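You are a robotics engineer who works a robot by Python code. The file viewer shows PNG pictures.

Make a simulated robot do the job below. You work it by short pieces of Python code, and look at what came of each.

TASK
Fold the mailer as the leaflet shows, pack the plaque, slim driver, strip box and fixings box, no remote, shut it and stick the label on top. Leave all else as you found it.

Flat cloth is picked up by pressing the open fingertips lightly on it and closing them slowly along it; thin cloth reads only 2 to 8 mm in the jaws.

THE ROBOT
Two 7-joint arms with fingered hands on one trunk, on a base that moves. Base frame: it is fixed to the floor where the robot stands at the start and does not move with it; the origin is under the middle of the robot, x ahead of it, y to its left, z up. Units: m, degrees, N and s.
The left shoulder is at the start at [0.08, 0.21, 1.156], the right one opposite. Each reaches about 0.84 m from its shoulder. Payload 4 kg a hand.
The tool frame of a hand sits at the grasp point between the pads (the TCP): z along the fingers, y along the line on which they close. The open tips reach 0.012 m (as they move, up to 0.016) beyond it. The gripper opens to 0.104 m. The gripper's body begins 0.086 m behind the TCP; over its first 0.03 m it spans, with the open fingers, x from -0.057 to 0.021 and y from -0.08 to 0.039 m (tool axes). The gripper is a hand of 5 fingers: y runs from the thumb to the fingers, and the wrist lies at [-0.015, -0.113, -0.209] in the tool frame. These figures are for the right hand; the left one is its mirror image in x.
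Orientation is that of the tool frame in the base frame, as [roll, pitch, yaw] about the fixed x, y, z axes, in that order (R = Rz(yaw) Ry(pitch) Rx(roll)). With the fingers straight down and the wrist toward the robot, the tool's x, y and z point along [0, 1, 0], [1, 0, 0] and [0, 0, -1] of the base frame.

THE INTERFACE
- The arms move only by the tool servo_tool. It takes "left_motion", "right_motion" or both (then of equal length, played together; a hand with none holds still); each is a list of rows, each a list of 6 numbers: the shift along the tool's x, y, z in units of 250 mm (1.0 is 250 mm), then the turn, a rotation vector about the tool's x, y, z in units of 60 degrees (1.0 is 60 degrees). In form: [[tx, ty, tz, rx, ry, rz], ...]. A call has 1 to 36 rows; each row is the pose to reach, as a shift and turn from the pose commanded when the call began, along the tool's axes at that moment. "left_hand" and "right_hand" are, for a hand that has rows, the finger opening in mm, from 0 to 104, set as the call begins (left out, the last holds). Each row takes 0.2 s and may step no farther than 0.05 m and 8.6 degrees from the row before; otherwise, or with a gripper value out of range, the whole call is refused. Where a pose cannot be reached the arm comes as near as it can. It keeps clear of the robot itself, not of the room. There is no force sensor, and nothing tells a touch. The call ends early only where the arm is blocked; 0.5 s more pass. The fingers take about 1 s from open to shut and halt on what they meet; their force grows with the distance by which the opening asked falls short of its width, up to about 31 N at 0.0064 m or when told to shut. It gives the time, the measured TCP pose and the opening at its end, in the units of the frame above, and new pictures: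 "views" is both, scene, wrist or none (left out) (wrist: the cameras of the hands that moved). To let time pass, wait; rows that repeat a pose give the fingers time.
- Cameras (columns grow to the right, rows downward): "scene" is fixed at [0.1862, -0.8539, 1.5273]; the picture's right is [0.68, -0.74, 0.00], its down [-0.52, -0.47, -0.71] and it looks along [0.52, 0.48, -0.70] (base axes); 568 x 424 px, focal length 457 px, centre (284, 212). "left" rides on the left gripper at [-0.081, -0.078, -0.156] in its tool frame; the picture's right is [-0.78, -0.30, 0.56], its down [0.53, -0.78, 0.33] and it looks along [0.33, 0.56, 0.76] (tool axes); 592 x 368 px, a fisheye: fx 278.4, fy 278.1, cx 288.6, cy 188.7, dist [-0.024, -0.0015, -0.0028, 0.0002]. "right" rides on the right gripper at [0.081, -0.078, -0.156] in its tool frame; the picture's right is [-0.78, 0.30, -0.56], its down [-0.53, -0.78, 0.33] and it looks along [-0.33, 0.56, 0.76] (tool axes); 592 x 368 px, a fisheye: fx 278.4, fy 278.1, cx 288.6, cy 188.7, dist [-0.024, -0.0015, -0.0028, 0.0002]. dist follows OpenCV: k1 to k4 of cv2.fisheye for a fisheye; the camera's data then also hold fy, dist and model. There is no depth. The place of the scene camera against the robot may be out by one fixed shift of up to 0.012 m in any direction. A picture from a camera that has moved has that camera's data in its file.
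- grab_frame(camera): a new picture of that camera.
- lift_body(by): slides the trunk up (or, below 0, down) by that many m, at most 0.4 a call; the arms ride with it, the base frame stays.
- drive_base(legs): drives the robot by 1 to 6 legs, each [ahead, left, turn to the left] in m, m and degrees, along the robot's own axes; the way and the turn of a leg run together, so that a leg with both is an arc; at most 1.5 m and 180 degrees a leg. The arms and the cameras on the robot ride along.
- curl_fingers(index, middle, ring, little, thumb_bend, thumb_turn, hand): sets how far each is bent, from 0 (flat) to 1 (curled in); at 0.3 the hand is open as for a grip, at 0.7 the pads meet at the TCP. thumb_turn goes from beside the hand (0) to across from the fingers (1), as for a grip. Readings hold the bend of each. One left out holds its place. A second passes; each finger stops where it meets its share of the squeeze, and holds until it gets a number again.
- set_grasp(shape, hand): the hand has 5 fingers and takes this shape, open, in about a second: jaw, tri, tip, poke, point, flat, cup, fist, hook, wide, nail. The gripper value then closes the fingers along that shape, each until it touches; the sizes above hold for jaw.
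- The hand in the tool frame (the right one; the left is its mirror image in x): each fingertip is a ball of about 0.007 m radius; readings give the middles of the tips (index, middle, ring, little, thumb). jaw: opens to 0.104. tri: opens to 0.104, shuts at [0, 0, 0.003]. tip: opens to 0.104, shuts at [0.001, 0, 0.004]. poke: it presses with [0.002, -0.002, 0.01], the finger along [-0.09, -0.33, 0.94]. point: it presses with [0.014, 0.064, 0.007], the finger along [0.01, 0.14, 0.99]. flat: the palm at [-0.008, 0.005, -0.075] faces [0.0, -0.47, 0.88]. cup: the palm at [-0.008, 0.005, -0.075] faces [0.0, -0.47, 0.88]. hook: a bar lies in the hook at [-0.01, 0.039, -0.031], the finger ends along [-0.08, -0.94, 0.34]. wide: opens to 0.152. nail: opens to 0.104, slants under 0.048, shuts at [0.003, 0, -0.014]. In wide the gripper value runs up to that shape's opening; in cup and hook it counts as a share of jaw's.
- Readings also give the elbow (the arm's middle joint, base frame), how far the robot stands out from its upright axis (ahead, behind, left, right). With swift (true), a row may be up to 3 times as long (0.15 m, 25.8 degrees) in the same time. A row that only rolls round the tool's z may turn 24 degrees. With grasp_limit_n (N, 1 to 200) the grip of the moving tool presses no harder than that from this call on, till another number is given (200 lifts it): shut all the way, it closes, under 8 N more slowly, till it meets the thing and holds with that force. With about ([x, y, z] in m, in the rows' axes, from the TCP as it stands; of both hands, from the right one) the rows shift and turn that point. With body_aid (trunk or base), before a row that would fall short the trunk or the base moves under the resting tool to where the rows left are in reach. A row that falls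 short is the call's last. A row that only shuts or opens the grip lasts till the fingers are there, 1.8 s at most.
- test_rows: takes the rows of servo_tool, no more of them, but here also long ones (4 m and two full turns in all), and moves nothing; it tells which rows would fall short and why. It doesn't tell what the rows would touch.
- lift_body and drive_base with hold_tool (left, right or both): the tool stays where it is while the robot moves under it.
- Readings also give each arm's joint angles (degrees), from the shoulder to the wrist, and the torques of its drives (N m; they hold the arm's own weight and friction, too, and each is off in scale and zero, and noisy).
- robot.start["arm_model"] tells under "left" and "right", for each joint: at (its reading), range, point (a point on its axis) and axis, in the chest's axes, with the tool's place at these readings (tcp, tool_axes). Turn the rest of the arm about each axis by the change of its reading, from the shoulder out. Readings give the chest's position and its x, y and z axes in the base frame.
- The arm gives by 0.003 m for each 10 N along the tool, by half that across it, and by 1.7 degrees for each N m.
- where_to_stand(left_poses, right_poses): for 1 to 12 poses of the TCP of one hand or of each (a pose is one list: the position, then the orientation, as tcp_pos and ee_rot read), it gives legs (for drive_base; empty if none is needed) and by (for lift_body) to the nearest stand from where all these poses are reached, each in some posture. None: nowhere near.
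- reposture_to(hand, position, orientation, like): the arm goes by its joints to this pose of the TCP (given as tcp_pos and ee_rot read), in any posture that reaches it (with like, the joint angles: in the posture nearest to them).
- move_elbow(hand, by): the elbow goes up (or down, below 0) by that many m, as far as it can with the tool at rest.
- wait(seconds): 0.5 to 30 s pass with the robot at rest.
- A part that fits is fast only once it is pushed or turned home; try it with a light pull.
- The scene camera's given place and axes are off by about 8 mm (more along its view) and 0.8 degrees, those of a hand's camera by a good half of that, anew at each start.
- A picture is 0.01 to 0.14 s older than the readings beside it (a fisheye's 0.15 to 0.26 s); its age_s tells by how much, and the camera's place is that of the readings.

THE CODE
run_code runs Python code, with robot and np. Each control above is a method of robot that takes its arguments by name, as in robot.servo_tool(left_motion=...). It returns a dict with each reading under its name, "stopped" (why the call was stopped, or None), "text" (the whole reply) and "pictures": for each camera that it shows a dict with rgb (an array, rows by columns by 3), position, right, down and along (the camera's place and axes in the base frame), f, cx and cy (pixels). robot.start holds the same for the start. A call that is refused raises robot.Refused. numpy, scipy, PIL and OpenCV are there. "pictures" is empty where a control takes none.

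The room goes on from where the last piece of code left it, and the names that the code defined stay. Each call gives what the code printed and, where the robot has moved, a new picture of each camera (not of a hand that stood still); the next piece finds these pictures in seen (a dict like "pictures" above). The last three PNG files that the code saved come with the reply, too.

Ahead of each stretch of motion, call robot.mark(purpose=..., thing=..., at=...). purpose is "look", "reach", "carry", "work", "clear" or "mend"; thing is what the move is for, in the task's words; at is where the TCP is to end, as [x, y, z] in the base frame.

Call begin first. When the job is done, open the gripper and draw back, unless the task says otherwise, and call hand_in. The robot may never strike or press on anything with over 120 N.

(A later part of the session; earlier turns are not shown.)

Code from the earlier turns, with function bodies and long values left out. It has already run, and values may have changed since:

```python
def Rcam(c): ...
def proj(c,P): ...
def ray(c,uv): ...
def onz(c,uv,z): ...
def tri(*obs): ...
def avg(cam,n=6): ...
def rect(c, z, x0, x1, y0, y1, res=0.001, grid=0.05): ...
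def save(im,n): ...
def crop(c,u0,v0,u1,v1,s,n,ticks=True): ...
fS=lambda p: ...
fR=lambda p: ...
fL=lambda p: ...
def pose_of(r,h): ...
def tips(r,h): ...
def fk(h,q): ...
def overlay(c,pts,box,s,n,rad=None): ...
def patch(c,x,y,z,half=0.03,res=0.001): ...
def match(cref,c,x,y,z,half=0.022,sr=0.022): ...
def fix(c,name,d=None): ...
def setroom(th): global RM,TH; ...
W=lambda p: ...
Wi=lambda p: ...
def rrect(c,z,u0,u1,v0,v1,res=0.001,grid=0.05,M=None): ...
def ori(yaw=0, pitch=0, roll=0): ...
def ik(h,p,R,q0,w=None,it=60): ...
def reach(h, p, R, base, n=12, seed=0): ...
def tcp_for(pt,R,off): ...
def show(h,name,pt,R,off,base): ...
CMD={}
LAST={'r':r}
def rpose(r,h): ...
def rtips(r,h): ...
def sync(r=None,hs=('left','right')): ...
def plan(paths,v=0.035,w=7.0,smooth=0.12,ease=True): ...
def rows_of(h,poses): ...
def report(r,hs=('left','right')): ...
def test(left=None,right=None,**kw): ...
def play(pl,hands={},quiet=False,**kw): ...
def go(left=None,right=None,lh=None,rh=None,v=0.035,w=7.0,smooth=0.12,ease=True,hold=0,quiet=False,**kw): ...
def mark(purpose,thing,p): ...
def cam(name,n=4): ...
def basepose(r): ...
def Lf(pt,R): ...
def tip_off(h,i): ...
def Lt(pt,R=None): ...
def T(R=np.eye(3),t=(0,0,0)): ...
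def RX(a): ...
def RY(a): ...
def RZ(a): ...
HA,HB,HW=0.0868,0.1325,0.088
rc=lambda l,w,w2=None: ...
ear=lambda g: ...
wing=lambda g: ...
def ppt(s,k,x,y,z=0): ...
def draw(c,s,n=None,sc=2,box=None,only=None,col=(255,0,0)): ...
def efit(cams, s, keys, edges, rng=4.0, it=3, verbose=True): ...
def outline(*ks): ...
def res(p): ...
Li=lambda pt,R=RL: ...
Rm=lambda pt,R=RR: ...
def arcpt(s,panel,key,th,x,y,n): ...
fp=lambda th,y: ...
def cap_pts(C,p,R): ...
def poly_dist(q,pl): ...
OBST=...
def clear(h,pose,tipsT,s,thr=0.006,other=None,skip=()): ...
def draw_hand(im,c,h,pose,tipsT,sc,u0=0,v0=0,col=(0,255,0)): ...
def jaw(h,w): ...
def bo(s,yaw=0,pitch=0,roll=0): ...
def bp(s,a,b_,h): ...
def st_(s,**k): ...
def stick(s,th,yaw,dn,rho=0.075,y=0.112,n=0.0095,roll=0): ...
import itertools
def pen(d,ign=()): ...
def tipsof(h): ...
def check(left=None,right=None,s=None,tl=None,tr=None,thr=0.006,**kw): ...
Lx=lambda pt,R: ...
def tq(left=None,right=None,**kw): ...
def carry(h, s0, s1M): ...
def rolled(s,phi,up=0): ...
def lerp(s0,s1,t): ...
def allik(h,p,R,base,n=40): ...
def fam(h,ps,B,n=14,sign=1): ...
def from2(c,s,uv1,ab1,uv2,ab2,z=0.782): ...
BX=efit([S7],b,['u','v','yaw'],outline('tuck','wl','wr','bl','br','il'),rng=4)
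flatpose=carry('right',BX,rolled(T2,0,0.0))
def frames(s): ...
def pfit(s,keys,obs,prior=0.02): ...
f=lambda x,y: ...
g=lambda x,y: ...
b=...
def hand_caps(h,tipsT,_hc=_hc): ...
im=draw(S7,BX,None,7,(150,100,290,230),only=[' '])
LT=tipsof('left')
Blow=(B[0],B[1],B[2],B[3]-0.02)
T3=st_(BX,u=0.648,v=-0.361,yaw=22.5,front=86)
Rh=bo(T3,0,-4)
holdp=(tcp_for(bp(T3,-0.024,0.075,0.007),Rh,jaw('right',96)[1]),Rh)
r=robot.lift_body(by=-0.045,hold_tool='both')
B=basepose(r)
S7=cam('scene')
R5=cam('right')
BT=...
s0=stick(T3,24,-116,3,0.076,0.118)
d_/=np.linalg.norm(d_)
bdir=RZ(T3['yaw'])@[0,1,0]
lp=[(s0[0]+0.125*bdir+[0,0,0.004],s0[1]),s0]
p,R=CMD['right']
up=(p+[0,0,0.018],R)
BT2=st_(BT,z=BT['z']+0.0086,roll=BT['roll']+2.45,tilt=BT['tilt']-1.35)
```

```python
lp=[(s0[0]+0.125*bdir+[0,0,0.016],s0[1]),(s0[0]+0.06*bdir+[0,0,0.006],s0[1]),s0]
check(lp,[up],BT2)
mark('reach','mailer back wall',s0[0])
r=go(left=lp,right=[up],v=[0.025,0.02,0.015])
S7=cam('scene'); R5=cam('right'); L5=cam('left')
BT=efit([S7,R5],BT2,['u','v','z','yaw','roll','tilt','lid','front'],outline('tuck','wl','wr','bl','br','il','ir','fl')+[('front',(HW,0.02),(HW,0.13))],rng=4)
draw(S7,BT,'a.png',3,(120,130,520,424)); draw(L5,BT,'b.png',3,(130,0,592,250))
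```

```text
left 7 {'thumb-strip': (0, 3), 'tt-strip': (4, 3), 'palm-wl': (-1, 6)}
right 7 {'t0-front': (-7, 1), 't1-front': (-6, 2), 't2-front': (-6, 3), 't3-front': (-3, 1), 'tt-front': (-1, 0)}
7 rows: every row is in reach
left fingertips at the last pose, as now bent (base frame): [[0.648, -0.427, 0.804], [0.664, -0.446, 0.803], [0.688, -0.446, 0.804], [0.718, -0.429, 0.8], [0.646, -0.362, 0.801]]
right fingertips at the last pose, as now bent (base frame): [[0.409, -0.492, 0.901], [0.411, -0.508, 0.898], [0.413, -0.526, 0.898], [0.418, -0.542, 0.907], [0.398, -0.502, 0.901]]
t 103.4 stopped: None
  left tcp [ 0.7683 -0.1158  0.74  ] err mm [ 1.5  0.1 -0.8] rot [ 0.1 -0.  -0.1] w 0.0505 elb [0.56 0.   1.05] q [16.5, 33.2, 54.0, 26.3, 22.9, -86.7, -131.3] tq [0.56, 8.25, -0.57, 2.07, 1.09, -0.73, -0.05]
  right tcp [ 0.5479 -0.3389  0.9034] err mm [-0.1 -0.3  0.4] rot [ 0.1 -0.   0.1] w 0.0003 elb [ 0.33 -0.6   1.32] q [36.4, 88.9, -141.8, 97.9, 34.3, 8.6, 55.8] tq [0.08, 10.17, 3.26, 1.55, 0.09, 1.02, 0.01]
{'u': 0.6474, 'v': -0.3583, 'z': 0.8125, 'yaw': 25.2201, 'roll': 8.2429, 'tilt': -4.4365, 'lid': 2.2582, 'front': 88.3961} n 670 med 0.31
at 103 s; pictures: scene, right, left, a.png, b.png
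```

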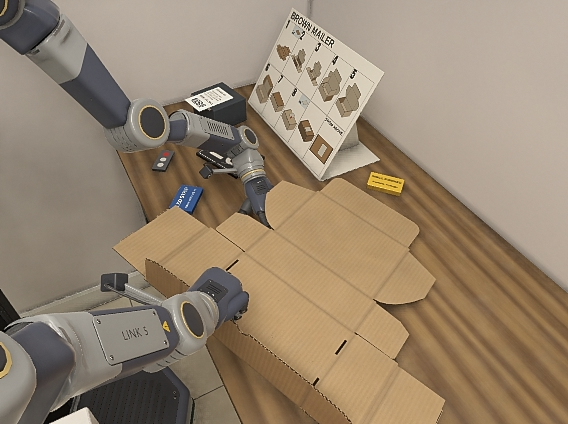

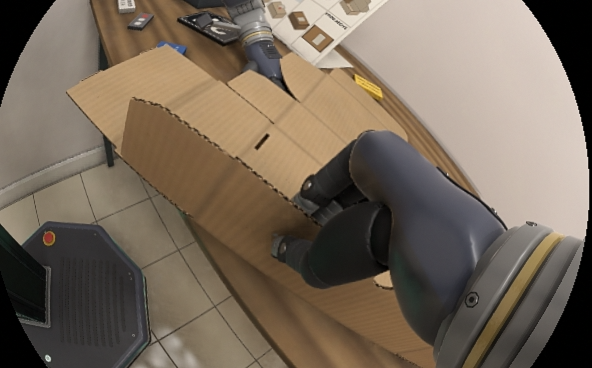

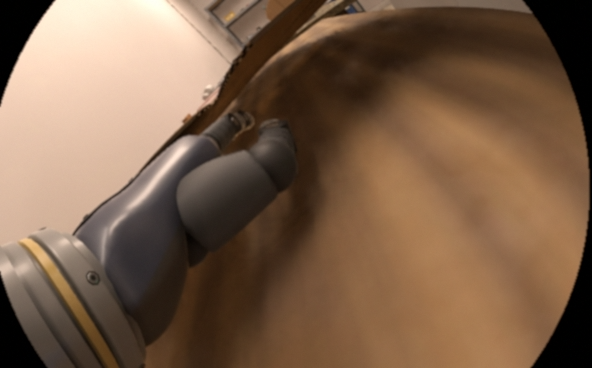

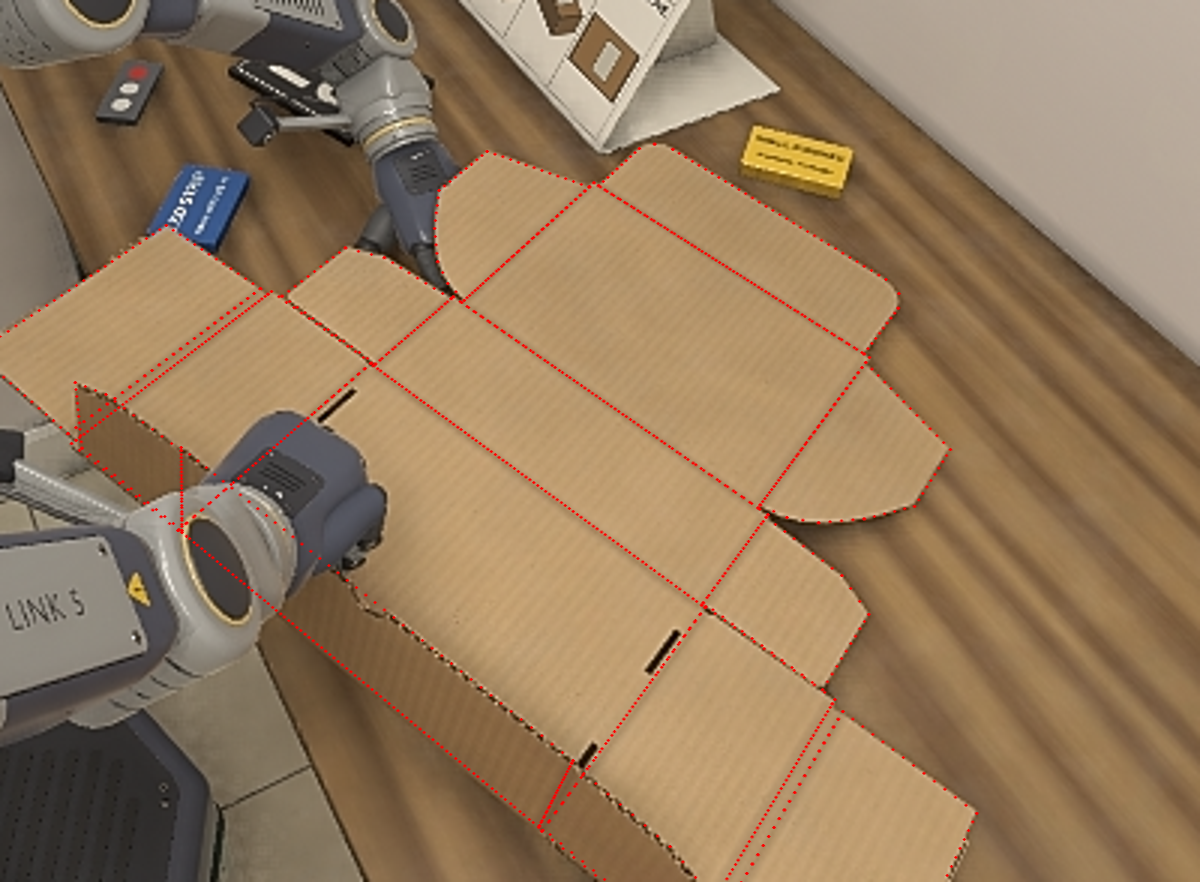

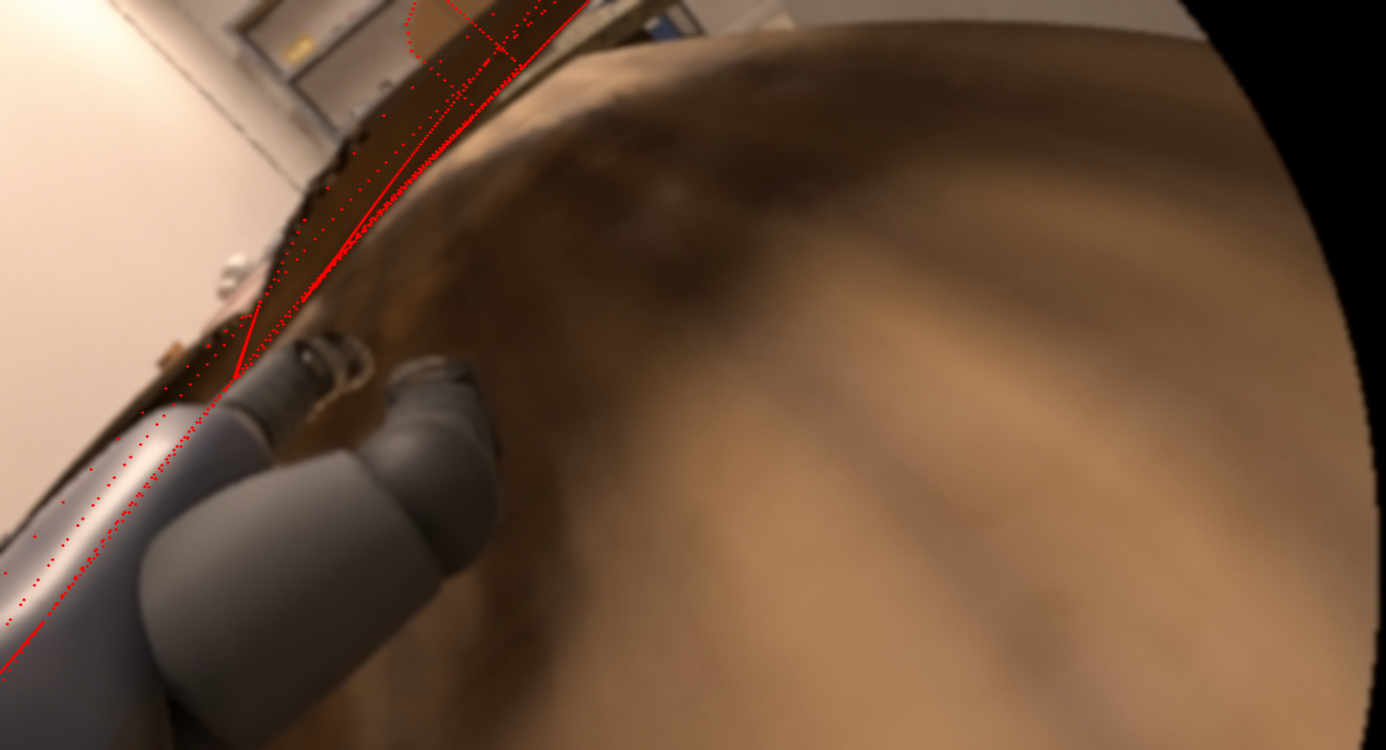

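```python
mark('work','mailer',flatpose[0])
fp2=(flatpose[0]+[0,0,0.004],flatpose[1])
print(tq(right=[fp2,holdp])[:2])
r=go(right=[fp2],v=0.012,w=3)
S7=cam('scene'); R5=cam('right')
draw(S7,st_(T3,yaw=25,v=-0.358,tilt=6,z=0.792,roll=2),'a.png',3,(120,130,520,424))
```

```text
(5, 'every row is in reach')
t 105.1 stopped: None
  left tcp [ 0.7682 -0.1157  0.7399] err mm [ 1.4  0.2 -0.9] rot [ 0.   0.1 -0.1] w 0.0505 elb [ 0.56 -0.    1.05] q [16.7, 33.3, 54.0, 26.1, 22.9, -86.6, -131.4] tq [0.22, 8.72, -0.78, 2.01, 1.18, -0.75, -0.04]
  right tcp [ 0.5444 -0.3232  0.8464] err mm [ 1.  -0.9  0.6] rot [0.2 0.  0.2] w 0.0003 elb [ 0.3  -0.6   1.23] q [42.1, 70.4, -135.1, 98.5, 21.3, -14.6, 44.8] tq [0.29, 8.68, 3.33, 3.14, -0.23, 0.85, -0.08]
at 105 s; pictures: scene, right, a.png
```

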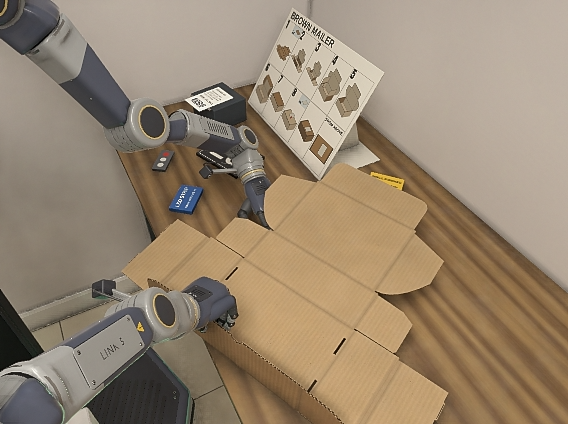

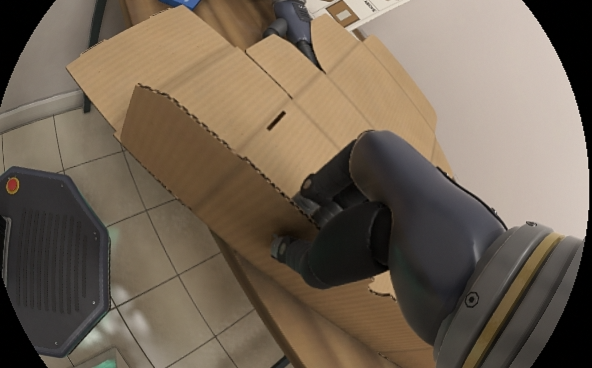

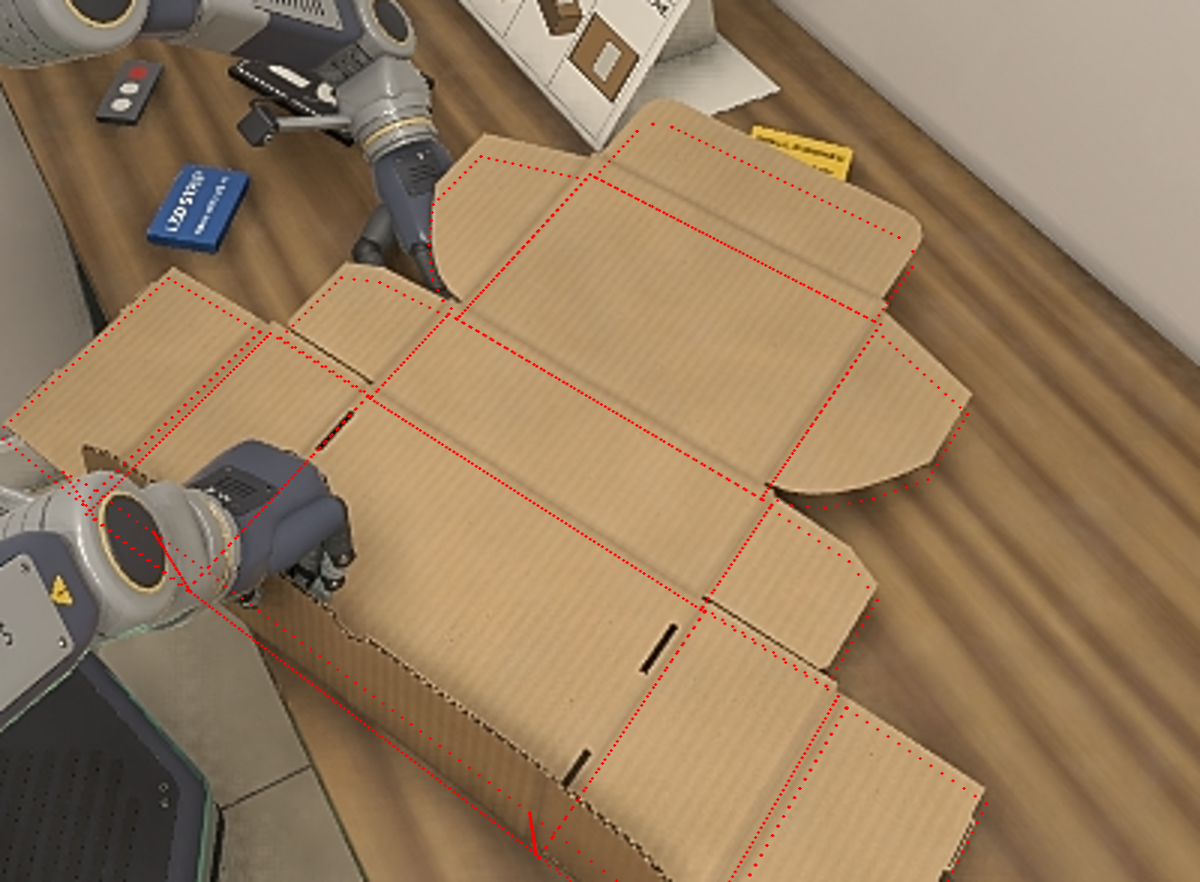

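```python
KS=['u','v','z','yaw','roll','tilt','back','lid','front']; OL=outline('tuck','wl','wr','bl','br','il','ir','fl')+[('front',(HW,0.02),(HW,0.13))]
b=st_(T3,yaw=24.5,v=-0.358,tilt=9,z=0.797,roll=3)
b=efit([S7,R5],b,KS,OL,rng=7,it=4); BT=b
draw(S7,BT,'a.png',3,(120,130,520,424))
print([round(ppt(b,'floor',x,y)[2],4) for x,y in [(-HA,HB),(-HA,-HB),(HA,HB),(HA,-HB)]], ppt(b,'floor',-HA,0))
r=LAST['r']; print(clear('left',rpose(r,'left'),tipsof('left'),BT)); print((np.linalg.inv(frames(BT)['back'])@np.r_[rtips(r,'left')[0],1])[:3])
```

```text
{'u': 0.6527, 'v': -0.3518, 'z': 0.7928, 'yaw': 24.5104, 'roll': 2.0466, 'tilt': 8.1366, 'back': 0.8009, 'lid': 0.4254, 'front': 77.9787} n 699 med 0.31
[np.float64(0.7899), np.float64(0.7806), np.float64(0.8145), np.float64(0.8051)] [ 0.574  -0.3878  0.7852]
{'f0-back': 6, 'f0-bl': 5, 'palm-wl': -3, 'f0-wl': 6}
[ 0.0701  0.1049 -0.0213]
at 105 s; pictures: a.png
```

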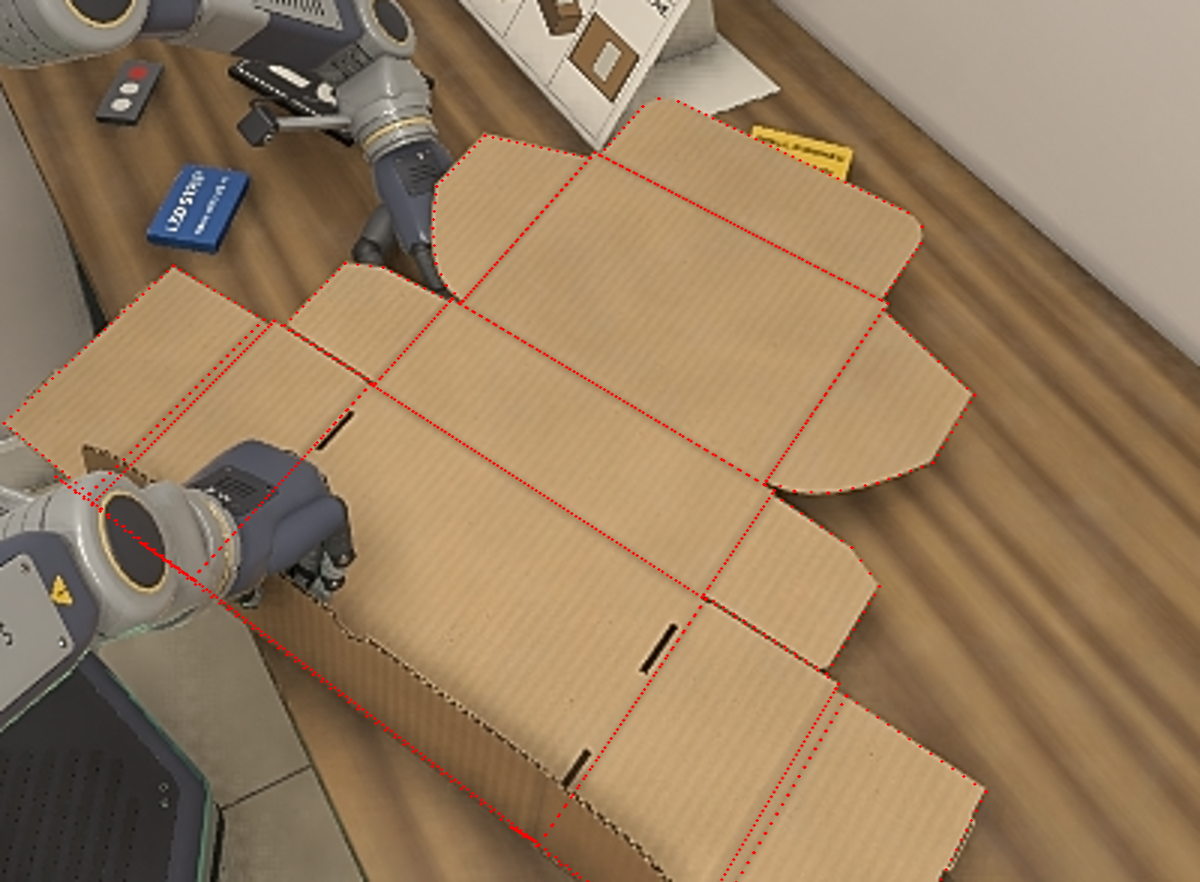

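```python
T3=st_(T3,u=0.653,v=-0.352,yaw=24.5,front=86)
Rh=bo(T3,0,-4); JW=jaw('right',96)
hp=lambda h_,a=-0.022:(tcp_for(bp(T3,a,0.078,h_),Rh,JW[1]),Rh)
print(clear('right',hp(0.007),JW,T3))
mark('work','mailer back wall',hp(0.0)[0])
r=go(right=[CMD['right']],rh=96,quiet=True)
s1=stick(T3,30,-116,0,0.076,0.116)
r=go(left=[s1,s1],right=[hp(0.035),hp(0.0005)],v=[0.012,0.008],w=4); print(rtips(r,'right'),r['right_bend'],rtips(r,'left')[0])
S7=cam('scene'); R5=cam('right')
b=st_(T3,back=30); draw(S7,b,'a.png',3,(120,100,520,424)); draw(R5,b,'b.png',2)
```

```text
{'t0-floor': 0, 't1-floor': 0, 't2-floor': 3, 'thumb-front': -6, 't0-table': 2, 't1-table': 2, 't2-table': 5}
t 109.7 stopped: None
  left tcp [ 0.7626 -0.1081  0.7435] err mm [ 1.2  1.1 -1. ] rot [ 0.2 -0.1 -0.1] w 0.0493 elb [0.55 0.   1.05] q [17.8, 32.0, 55.4, 26.7, 24.7, -88.4, -132.7] tq [0.04, 9.96, -0.33, 2.11, 2.02, -1.47, 0.14]
  right tcp [ 0.5486 -0.3018  0.7964] err mm [2.2 1.  6.1] rot [ 0.4 -1.4  0.5] w 0.093 elb [ 0.31 -0.57  1.16] q [37.5, 57.8, -130.8, 91.7, 18.6, -29.5, 49.2] tq [0.39, 5.28, -0.39, 0.28, 0.31, -0.6, -0.03]
[[ 0.5951 -0.273   0.7902]
 [ 0.603  -0.2888  0.7907]
 [ 0.6097 -0.303   0.7933]
 [ 0.6151 -0.3177  0.8115]
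 [ 0.4979 -0.3253  0.7959]] [0.34, 0.34, 0.33, 0.34, 0.34, 0.97] [ 0.7495 -0.1799  0.8067]
at 110 s; pictures: scene, right, left, a.png, b.png
```

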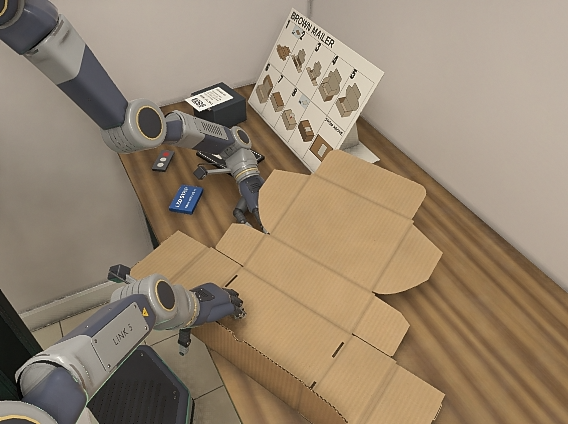

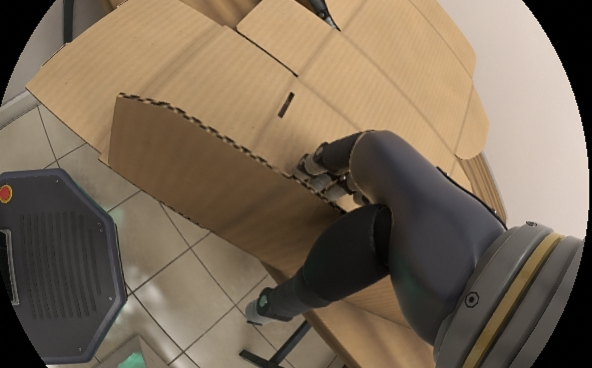

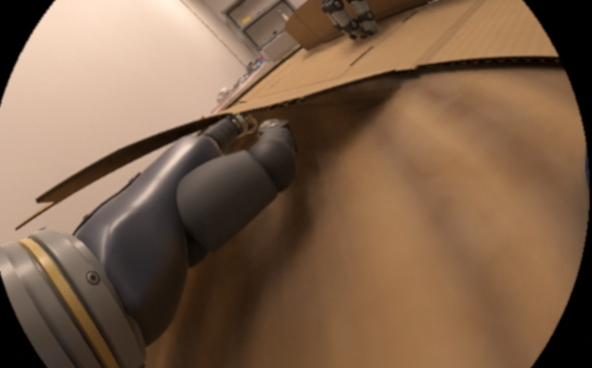

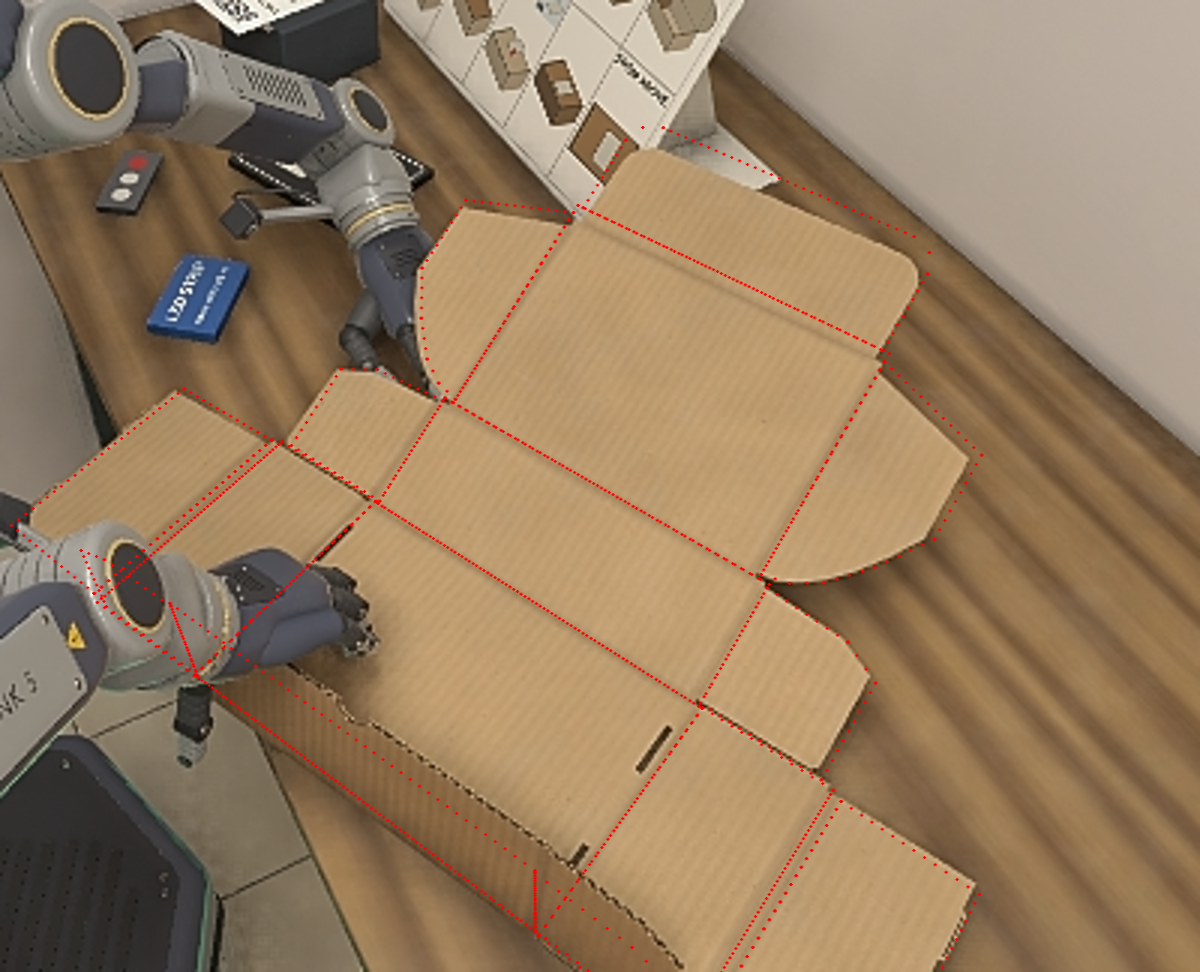

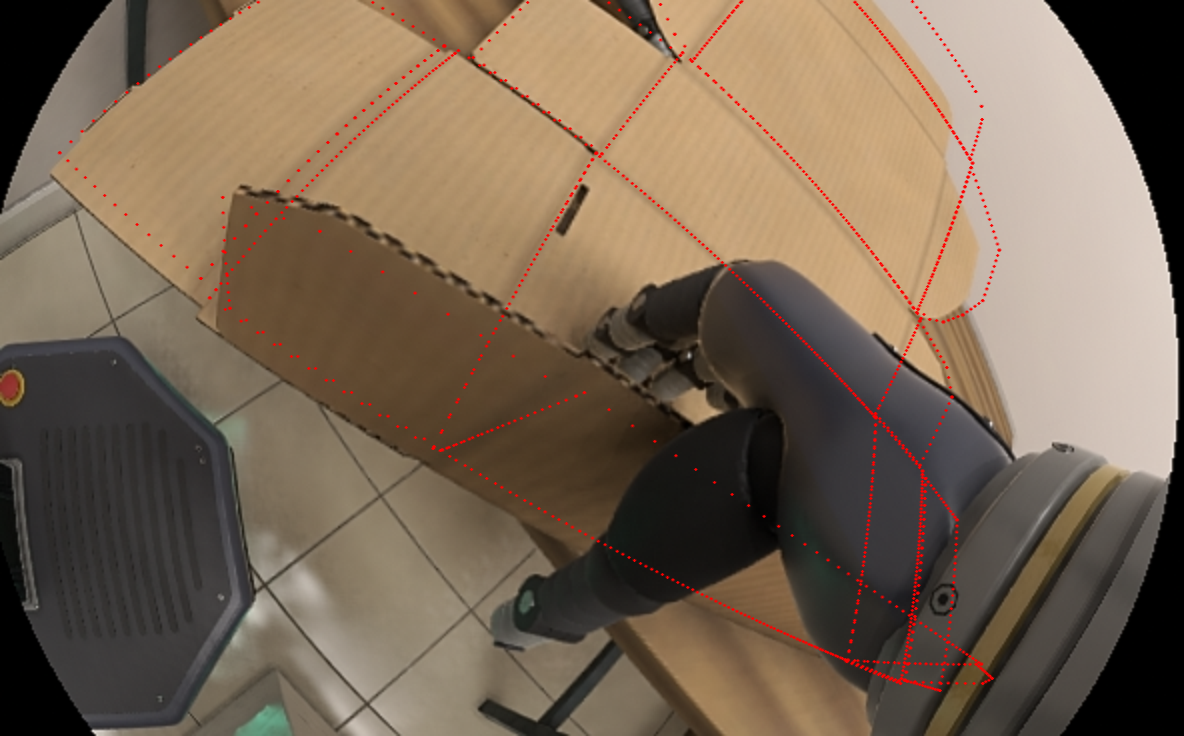

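```python
b=st_(T3,back=24,tilt=2,z=0.784,roll=0,front=96,u=0.65)
OL2=outline('tuck','wl','wr','bl','br','il','ir','fl')+[('front',(HW,0.02),(HW,0.13)),('front',(HW,-0.07),(HW,-0.13))]
b=efit([S7,R5],b,KS+['wl','bl'],OL2,rng=7,it=4); BT=b
draw(S7,b,'a.png',3,(120,100,520,424)); draw(R5,b,'b.png',2)
print([round(ppt(b,'floor',x,y)[2],4) for x,y in [(-HA,HB),(-HA,-HB),(HA,HB),(HA,-HB)]], ppt(b,'floor',-HA,0))
r=LAST['r']; print(clear('left',rpose(r,'left'),tipsof('left'),BT)); print((np.linalg.inv(frames(BT)['back'])@np.r_[rtips(r,'left')[0],1])[:3],tipsof('left')[0],r['left_bend'])
print(clear('right',rpose(r,'right'),tipsof('right'),BT))
```

```text
{'u': 0.6498, 'v': -0.3507, 'z': 0.7813, 'yaw': 25.1513, 'roll': -0.2912, 'tilt': 2.8307, 'back': 20.4527, 'lid': 0.2358, 'front': 100.5533, 'wl': 7.2339, 'bl': 0.617} n 655 med 0.31
[np.float64(0.7756), np.float64(0.777), np.float64(0.7842), np.float64(0.7856)] [ 0.5713 -0.3875  0.7763]
{'t0-back': -1, 't1-back': 4, 'f0-bl': 4, 't0-bl': 0, 'tt-bl': -1, 't0-lid': 0, 'f1-lid': 5, 't1-lid': 3, 'palm-wl': 1, 'f0-wl': -1, 't0-wl': 0, 'f1-wl': 5}
[ 0.0788  0.1121 -0.0095] [-0.0109, 0.0933, -0.0223] [0.03, 0.0, 0.0, 0.05, 0.97, 0.06]
{'t0-floor': 3, 't1-floor': 4, 't0-table': 3, 't1-table': 3, 't2-table': 6}
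at 110 s; pictures: a.png, b.png
```

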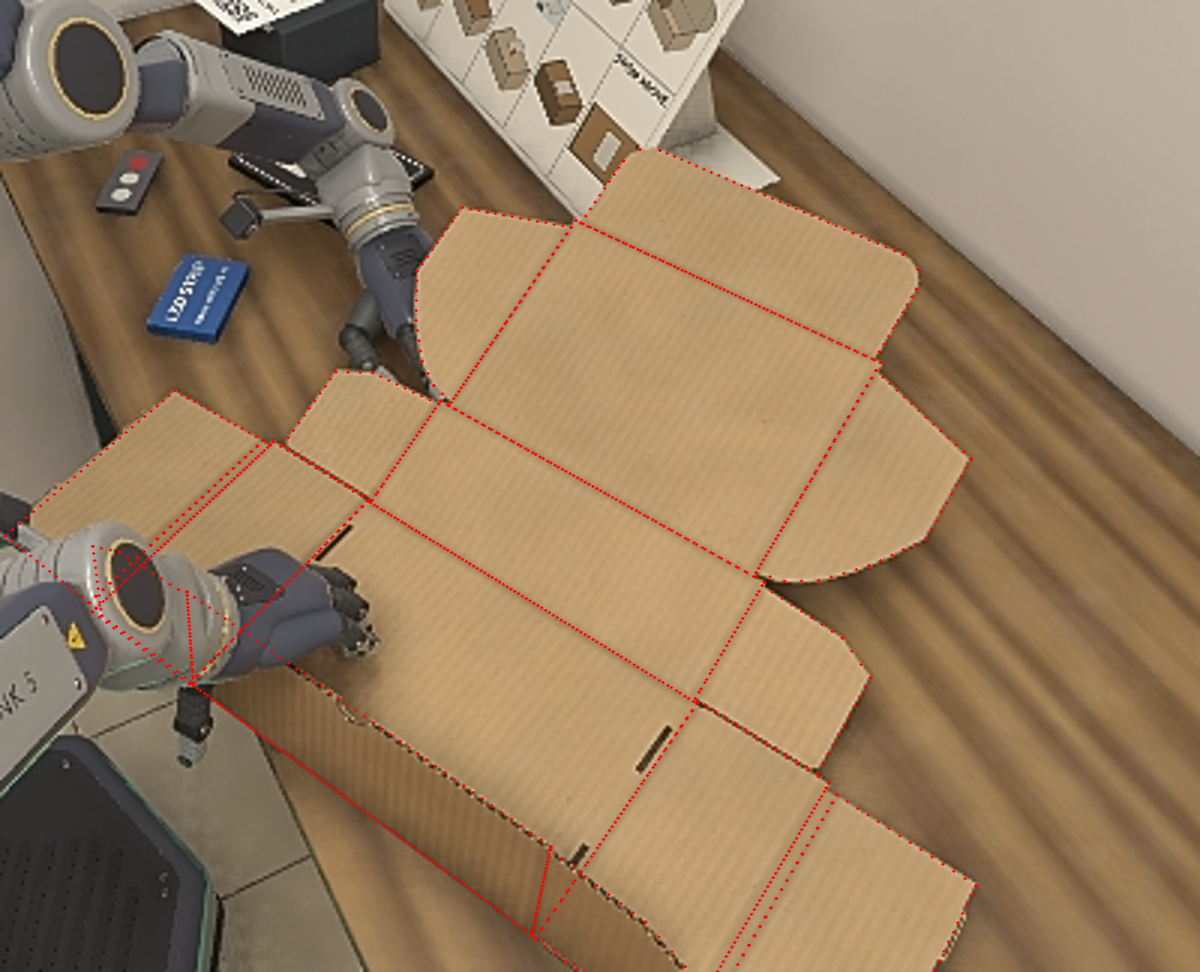

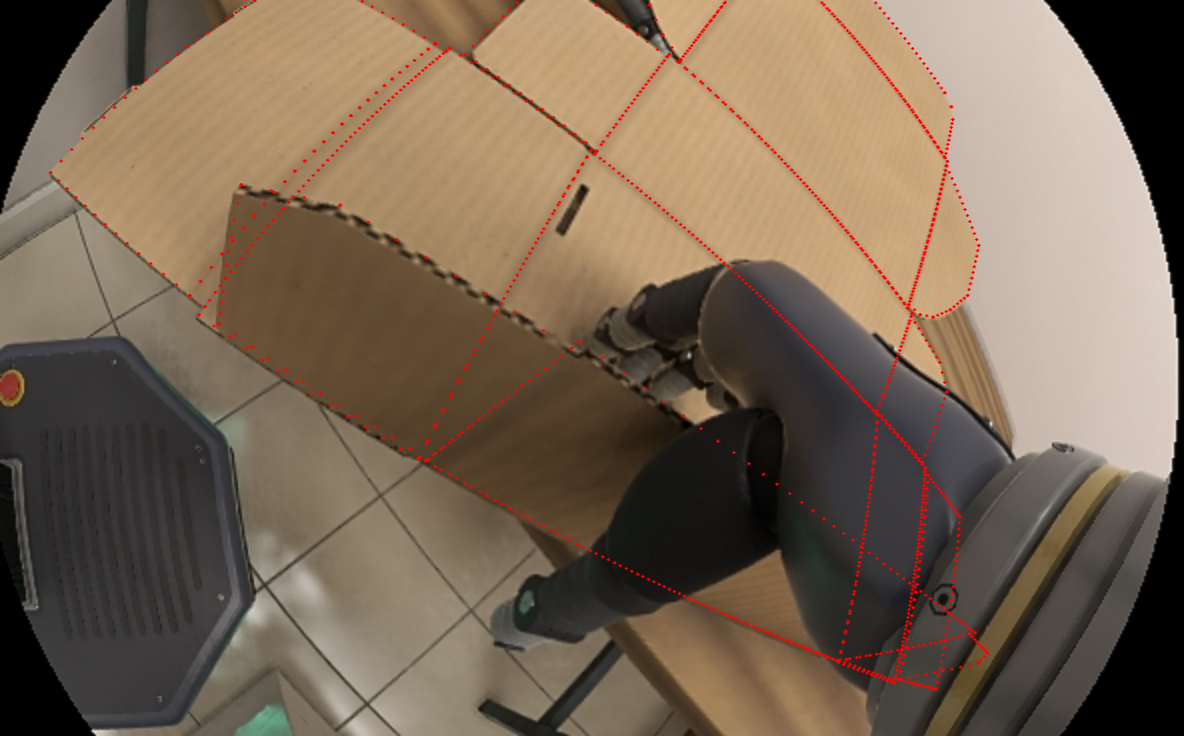

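```python
T3=st_(T3,u=0.650,v=-0.351,yaw=25.1,front=100)
sch=[(38,-118,0,0),(52,-120,3,0),(70,-114,15,-8),(90,-106,26,-4)]
lp=[stick(T3,th,yw,dn,0.074,0.112,roll=ro) for th,yw,dn,ro in sch]
p,R=CMD['right']; rp=[(p+[0,0,-0.003],R)]
print(tq(lp,rp)[:2])
mark('work','mailer back wall',lp[-1][0])
r=go(left=lp,right=rp,v=0.012,w=4); print(r['left_bend'],tipsof('left')[0])
S7=cam('scene'); R5=cam('right'); L5=cam('left')
b=st_(T3,back=84,wl=4); draw(S7,b,'a.png',3,(100,60,500,424)); draw(R5,b,'b.png',2)
```

```text
(6, 'every row is in reach')
t 112.3 stopped: None
  left tcp [ 0.6863 -0.1136  0.8257] err mm [ 2.2  0.4 -0.8] rot [ 0.1 -0.1  0.3] w 0.0535 elb [0.39 0.03 1.01] q [-36.9, 3.2, 60.7, 88.5, 36.0, -84.7, -76.9] tq [-1.48, 3.4, -1.66, 4.06, 1.89, -0.53, -0.13]
  right tcp [ 0.5488 -0.3024  0.7968] err mm [2.4 0.4 9.5] rot [ 0.6 -2.   0.3] w 0.0937 elb [ 0.3  -0.57  1.16] q [38.0, 57.3, -130.8, 91.4, 17.8, -28.9, 49.1] tq [0.02, 5.42, -0.78, -0.54, 0.31, -0.89, -0.01]
[0.02, 0.0, 0.0, 0.05, 0.99, 0.0] [-0.0078, 0.0944, -0.0232]
at 112 s; pictures: scene, left, a.png, b.png
```

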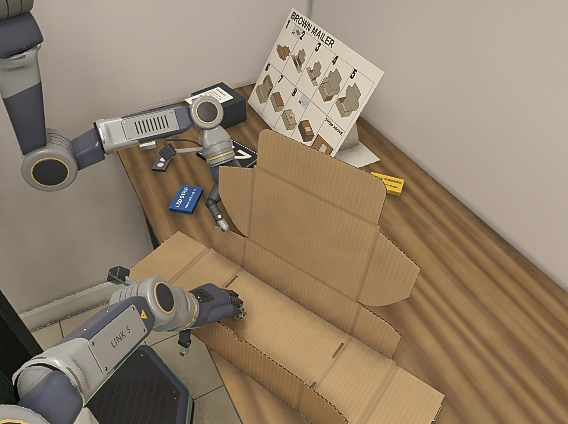

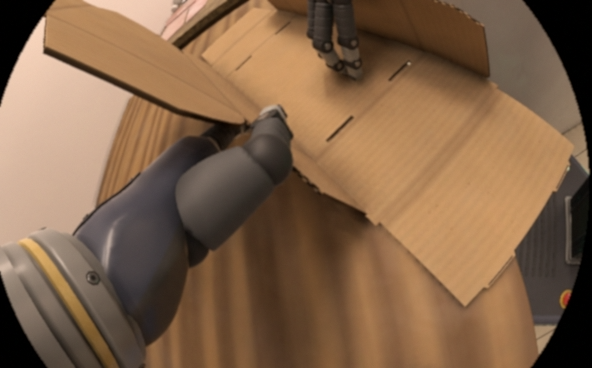

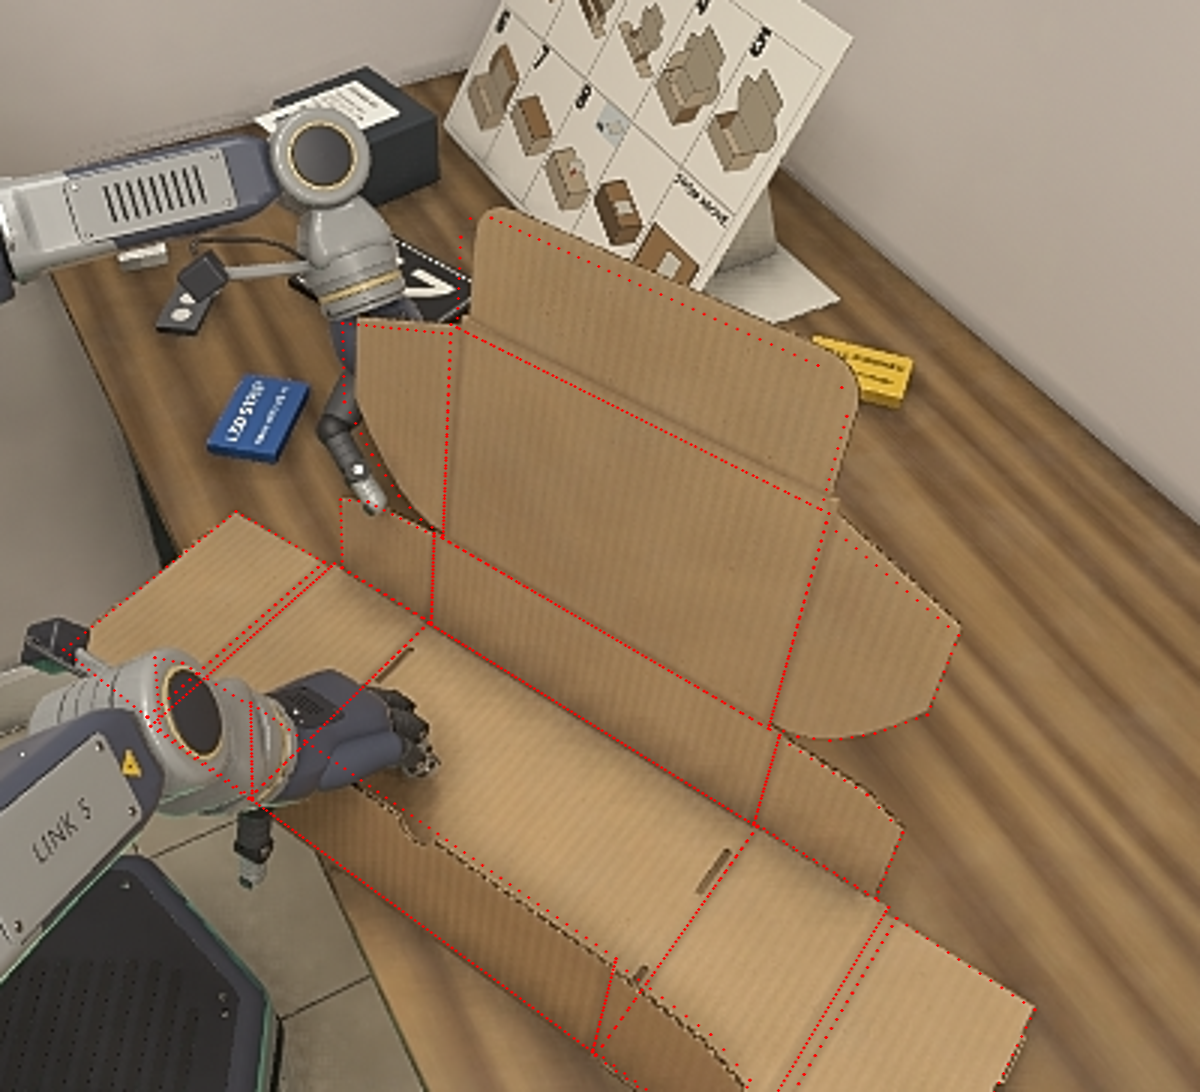

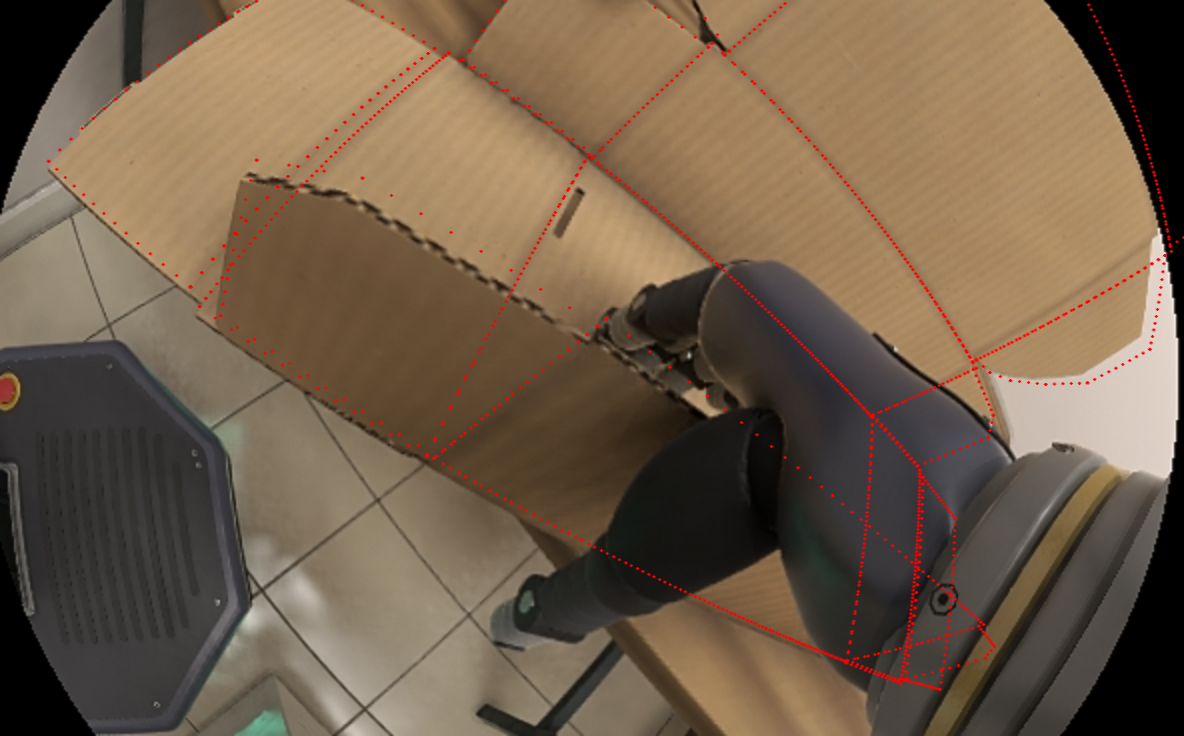

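```python
b=efit([S7,R5],st_(T3,back=80,wl=4,tilt=1.5,front=99),['u','v','yaw','tilt','back','lid','front','wl','bl'],OL2,rng=6,it=4); BT=b
T3=st_(T3,u=b['u'],v=b['v'],yaw=b['yaw'])
lp=[stick(T3,th,yw,dn,0.074,0.112,roll=ro) for th,yw,dn,ro in [(105,-105,28,0),(120,-104,28,0),(133,-104,28,0)]]
print(tq(lp)[:2])
mark('work','mailer back wall',lp[-1][0])
r=go(left=lp,v=0.012,w=4); print(r['left_bend'],tipsof('left')[0])
S7=cam('scene'); R5=cam('right'); L5=cam('left')
b=st_(T3,back=125,wl=4); draw(S7,b,'a.png',3,(60,100,460,424)); draw(L5,b,'b.png',2)
```

```text
{'u': 0.6487, 'v': -0.3511, 'yaw': 25.2902, 'tilt': -0.3759, 'back': 82.4896, 'lid': -1.8756, 'front': 97.0789, 'wl': 0.6759, 'bl': -0.75} n 605 med 0.51
(2, 'every row is in reach')
t 113.9 stopped: None
  left tcp [ 0.6351 -0.1349  0.8176] err mm [2.7 0.7 0.5] rot [-0.3 -0.2  0.7] w 0.0538 elb [0.37 0.14 1.03] q [-46.6, -16.6, 44.4, 98.3, 41.7, -62.6, -55.8] tq [-1.08, 0.93, -0.97, 4.03, 1.48, -0.21, -0.22]
  right tcp [ 0.5483 -0.3025  0.7967] err mm [1.9 0.2 9.4] rot [ 0.6 -1.9  0.2] w 0.0942 elb [ 0.3  -0.57  1.16] q [38.1, 57.4, -130.8, 91.5, 17.8, -29.0, 49.2] tq [-0.78, 5.41, -0.43, -0.65, 0.33, -0.68, -0.02]
[0.01, 0.0, 0.0, 0.05, 0.99, 0.0] [-0.0062, 0.0947, -0.0245]
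at 114 s; pictures: scene, left, a.png, b.png
```

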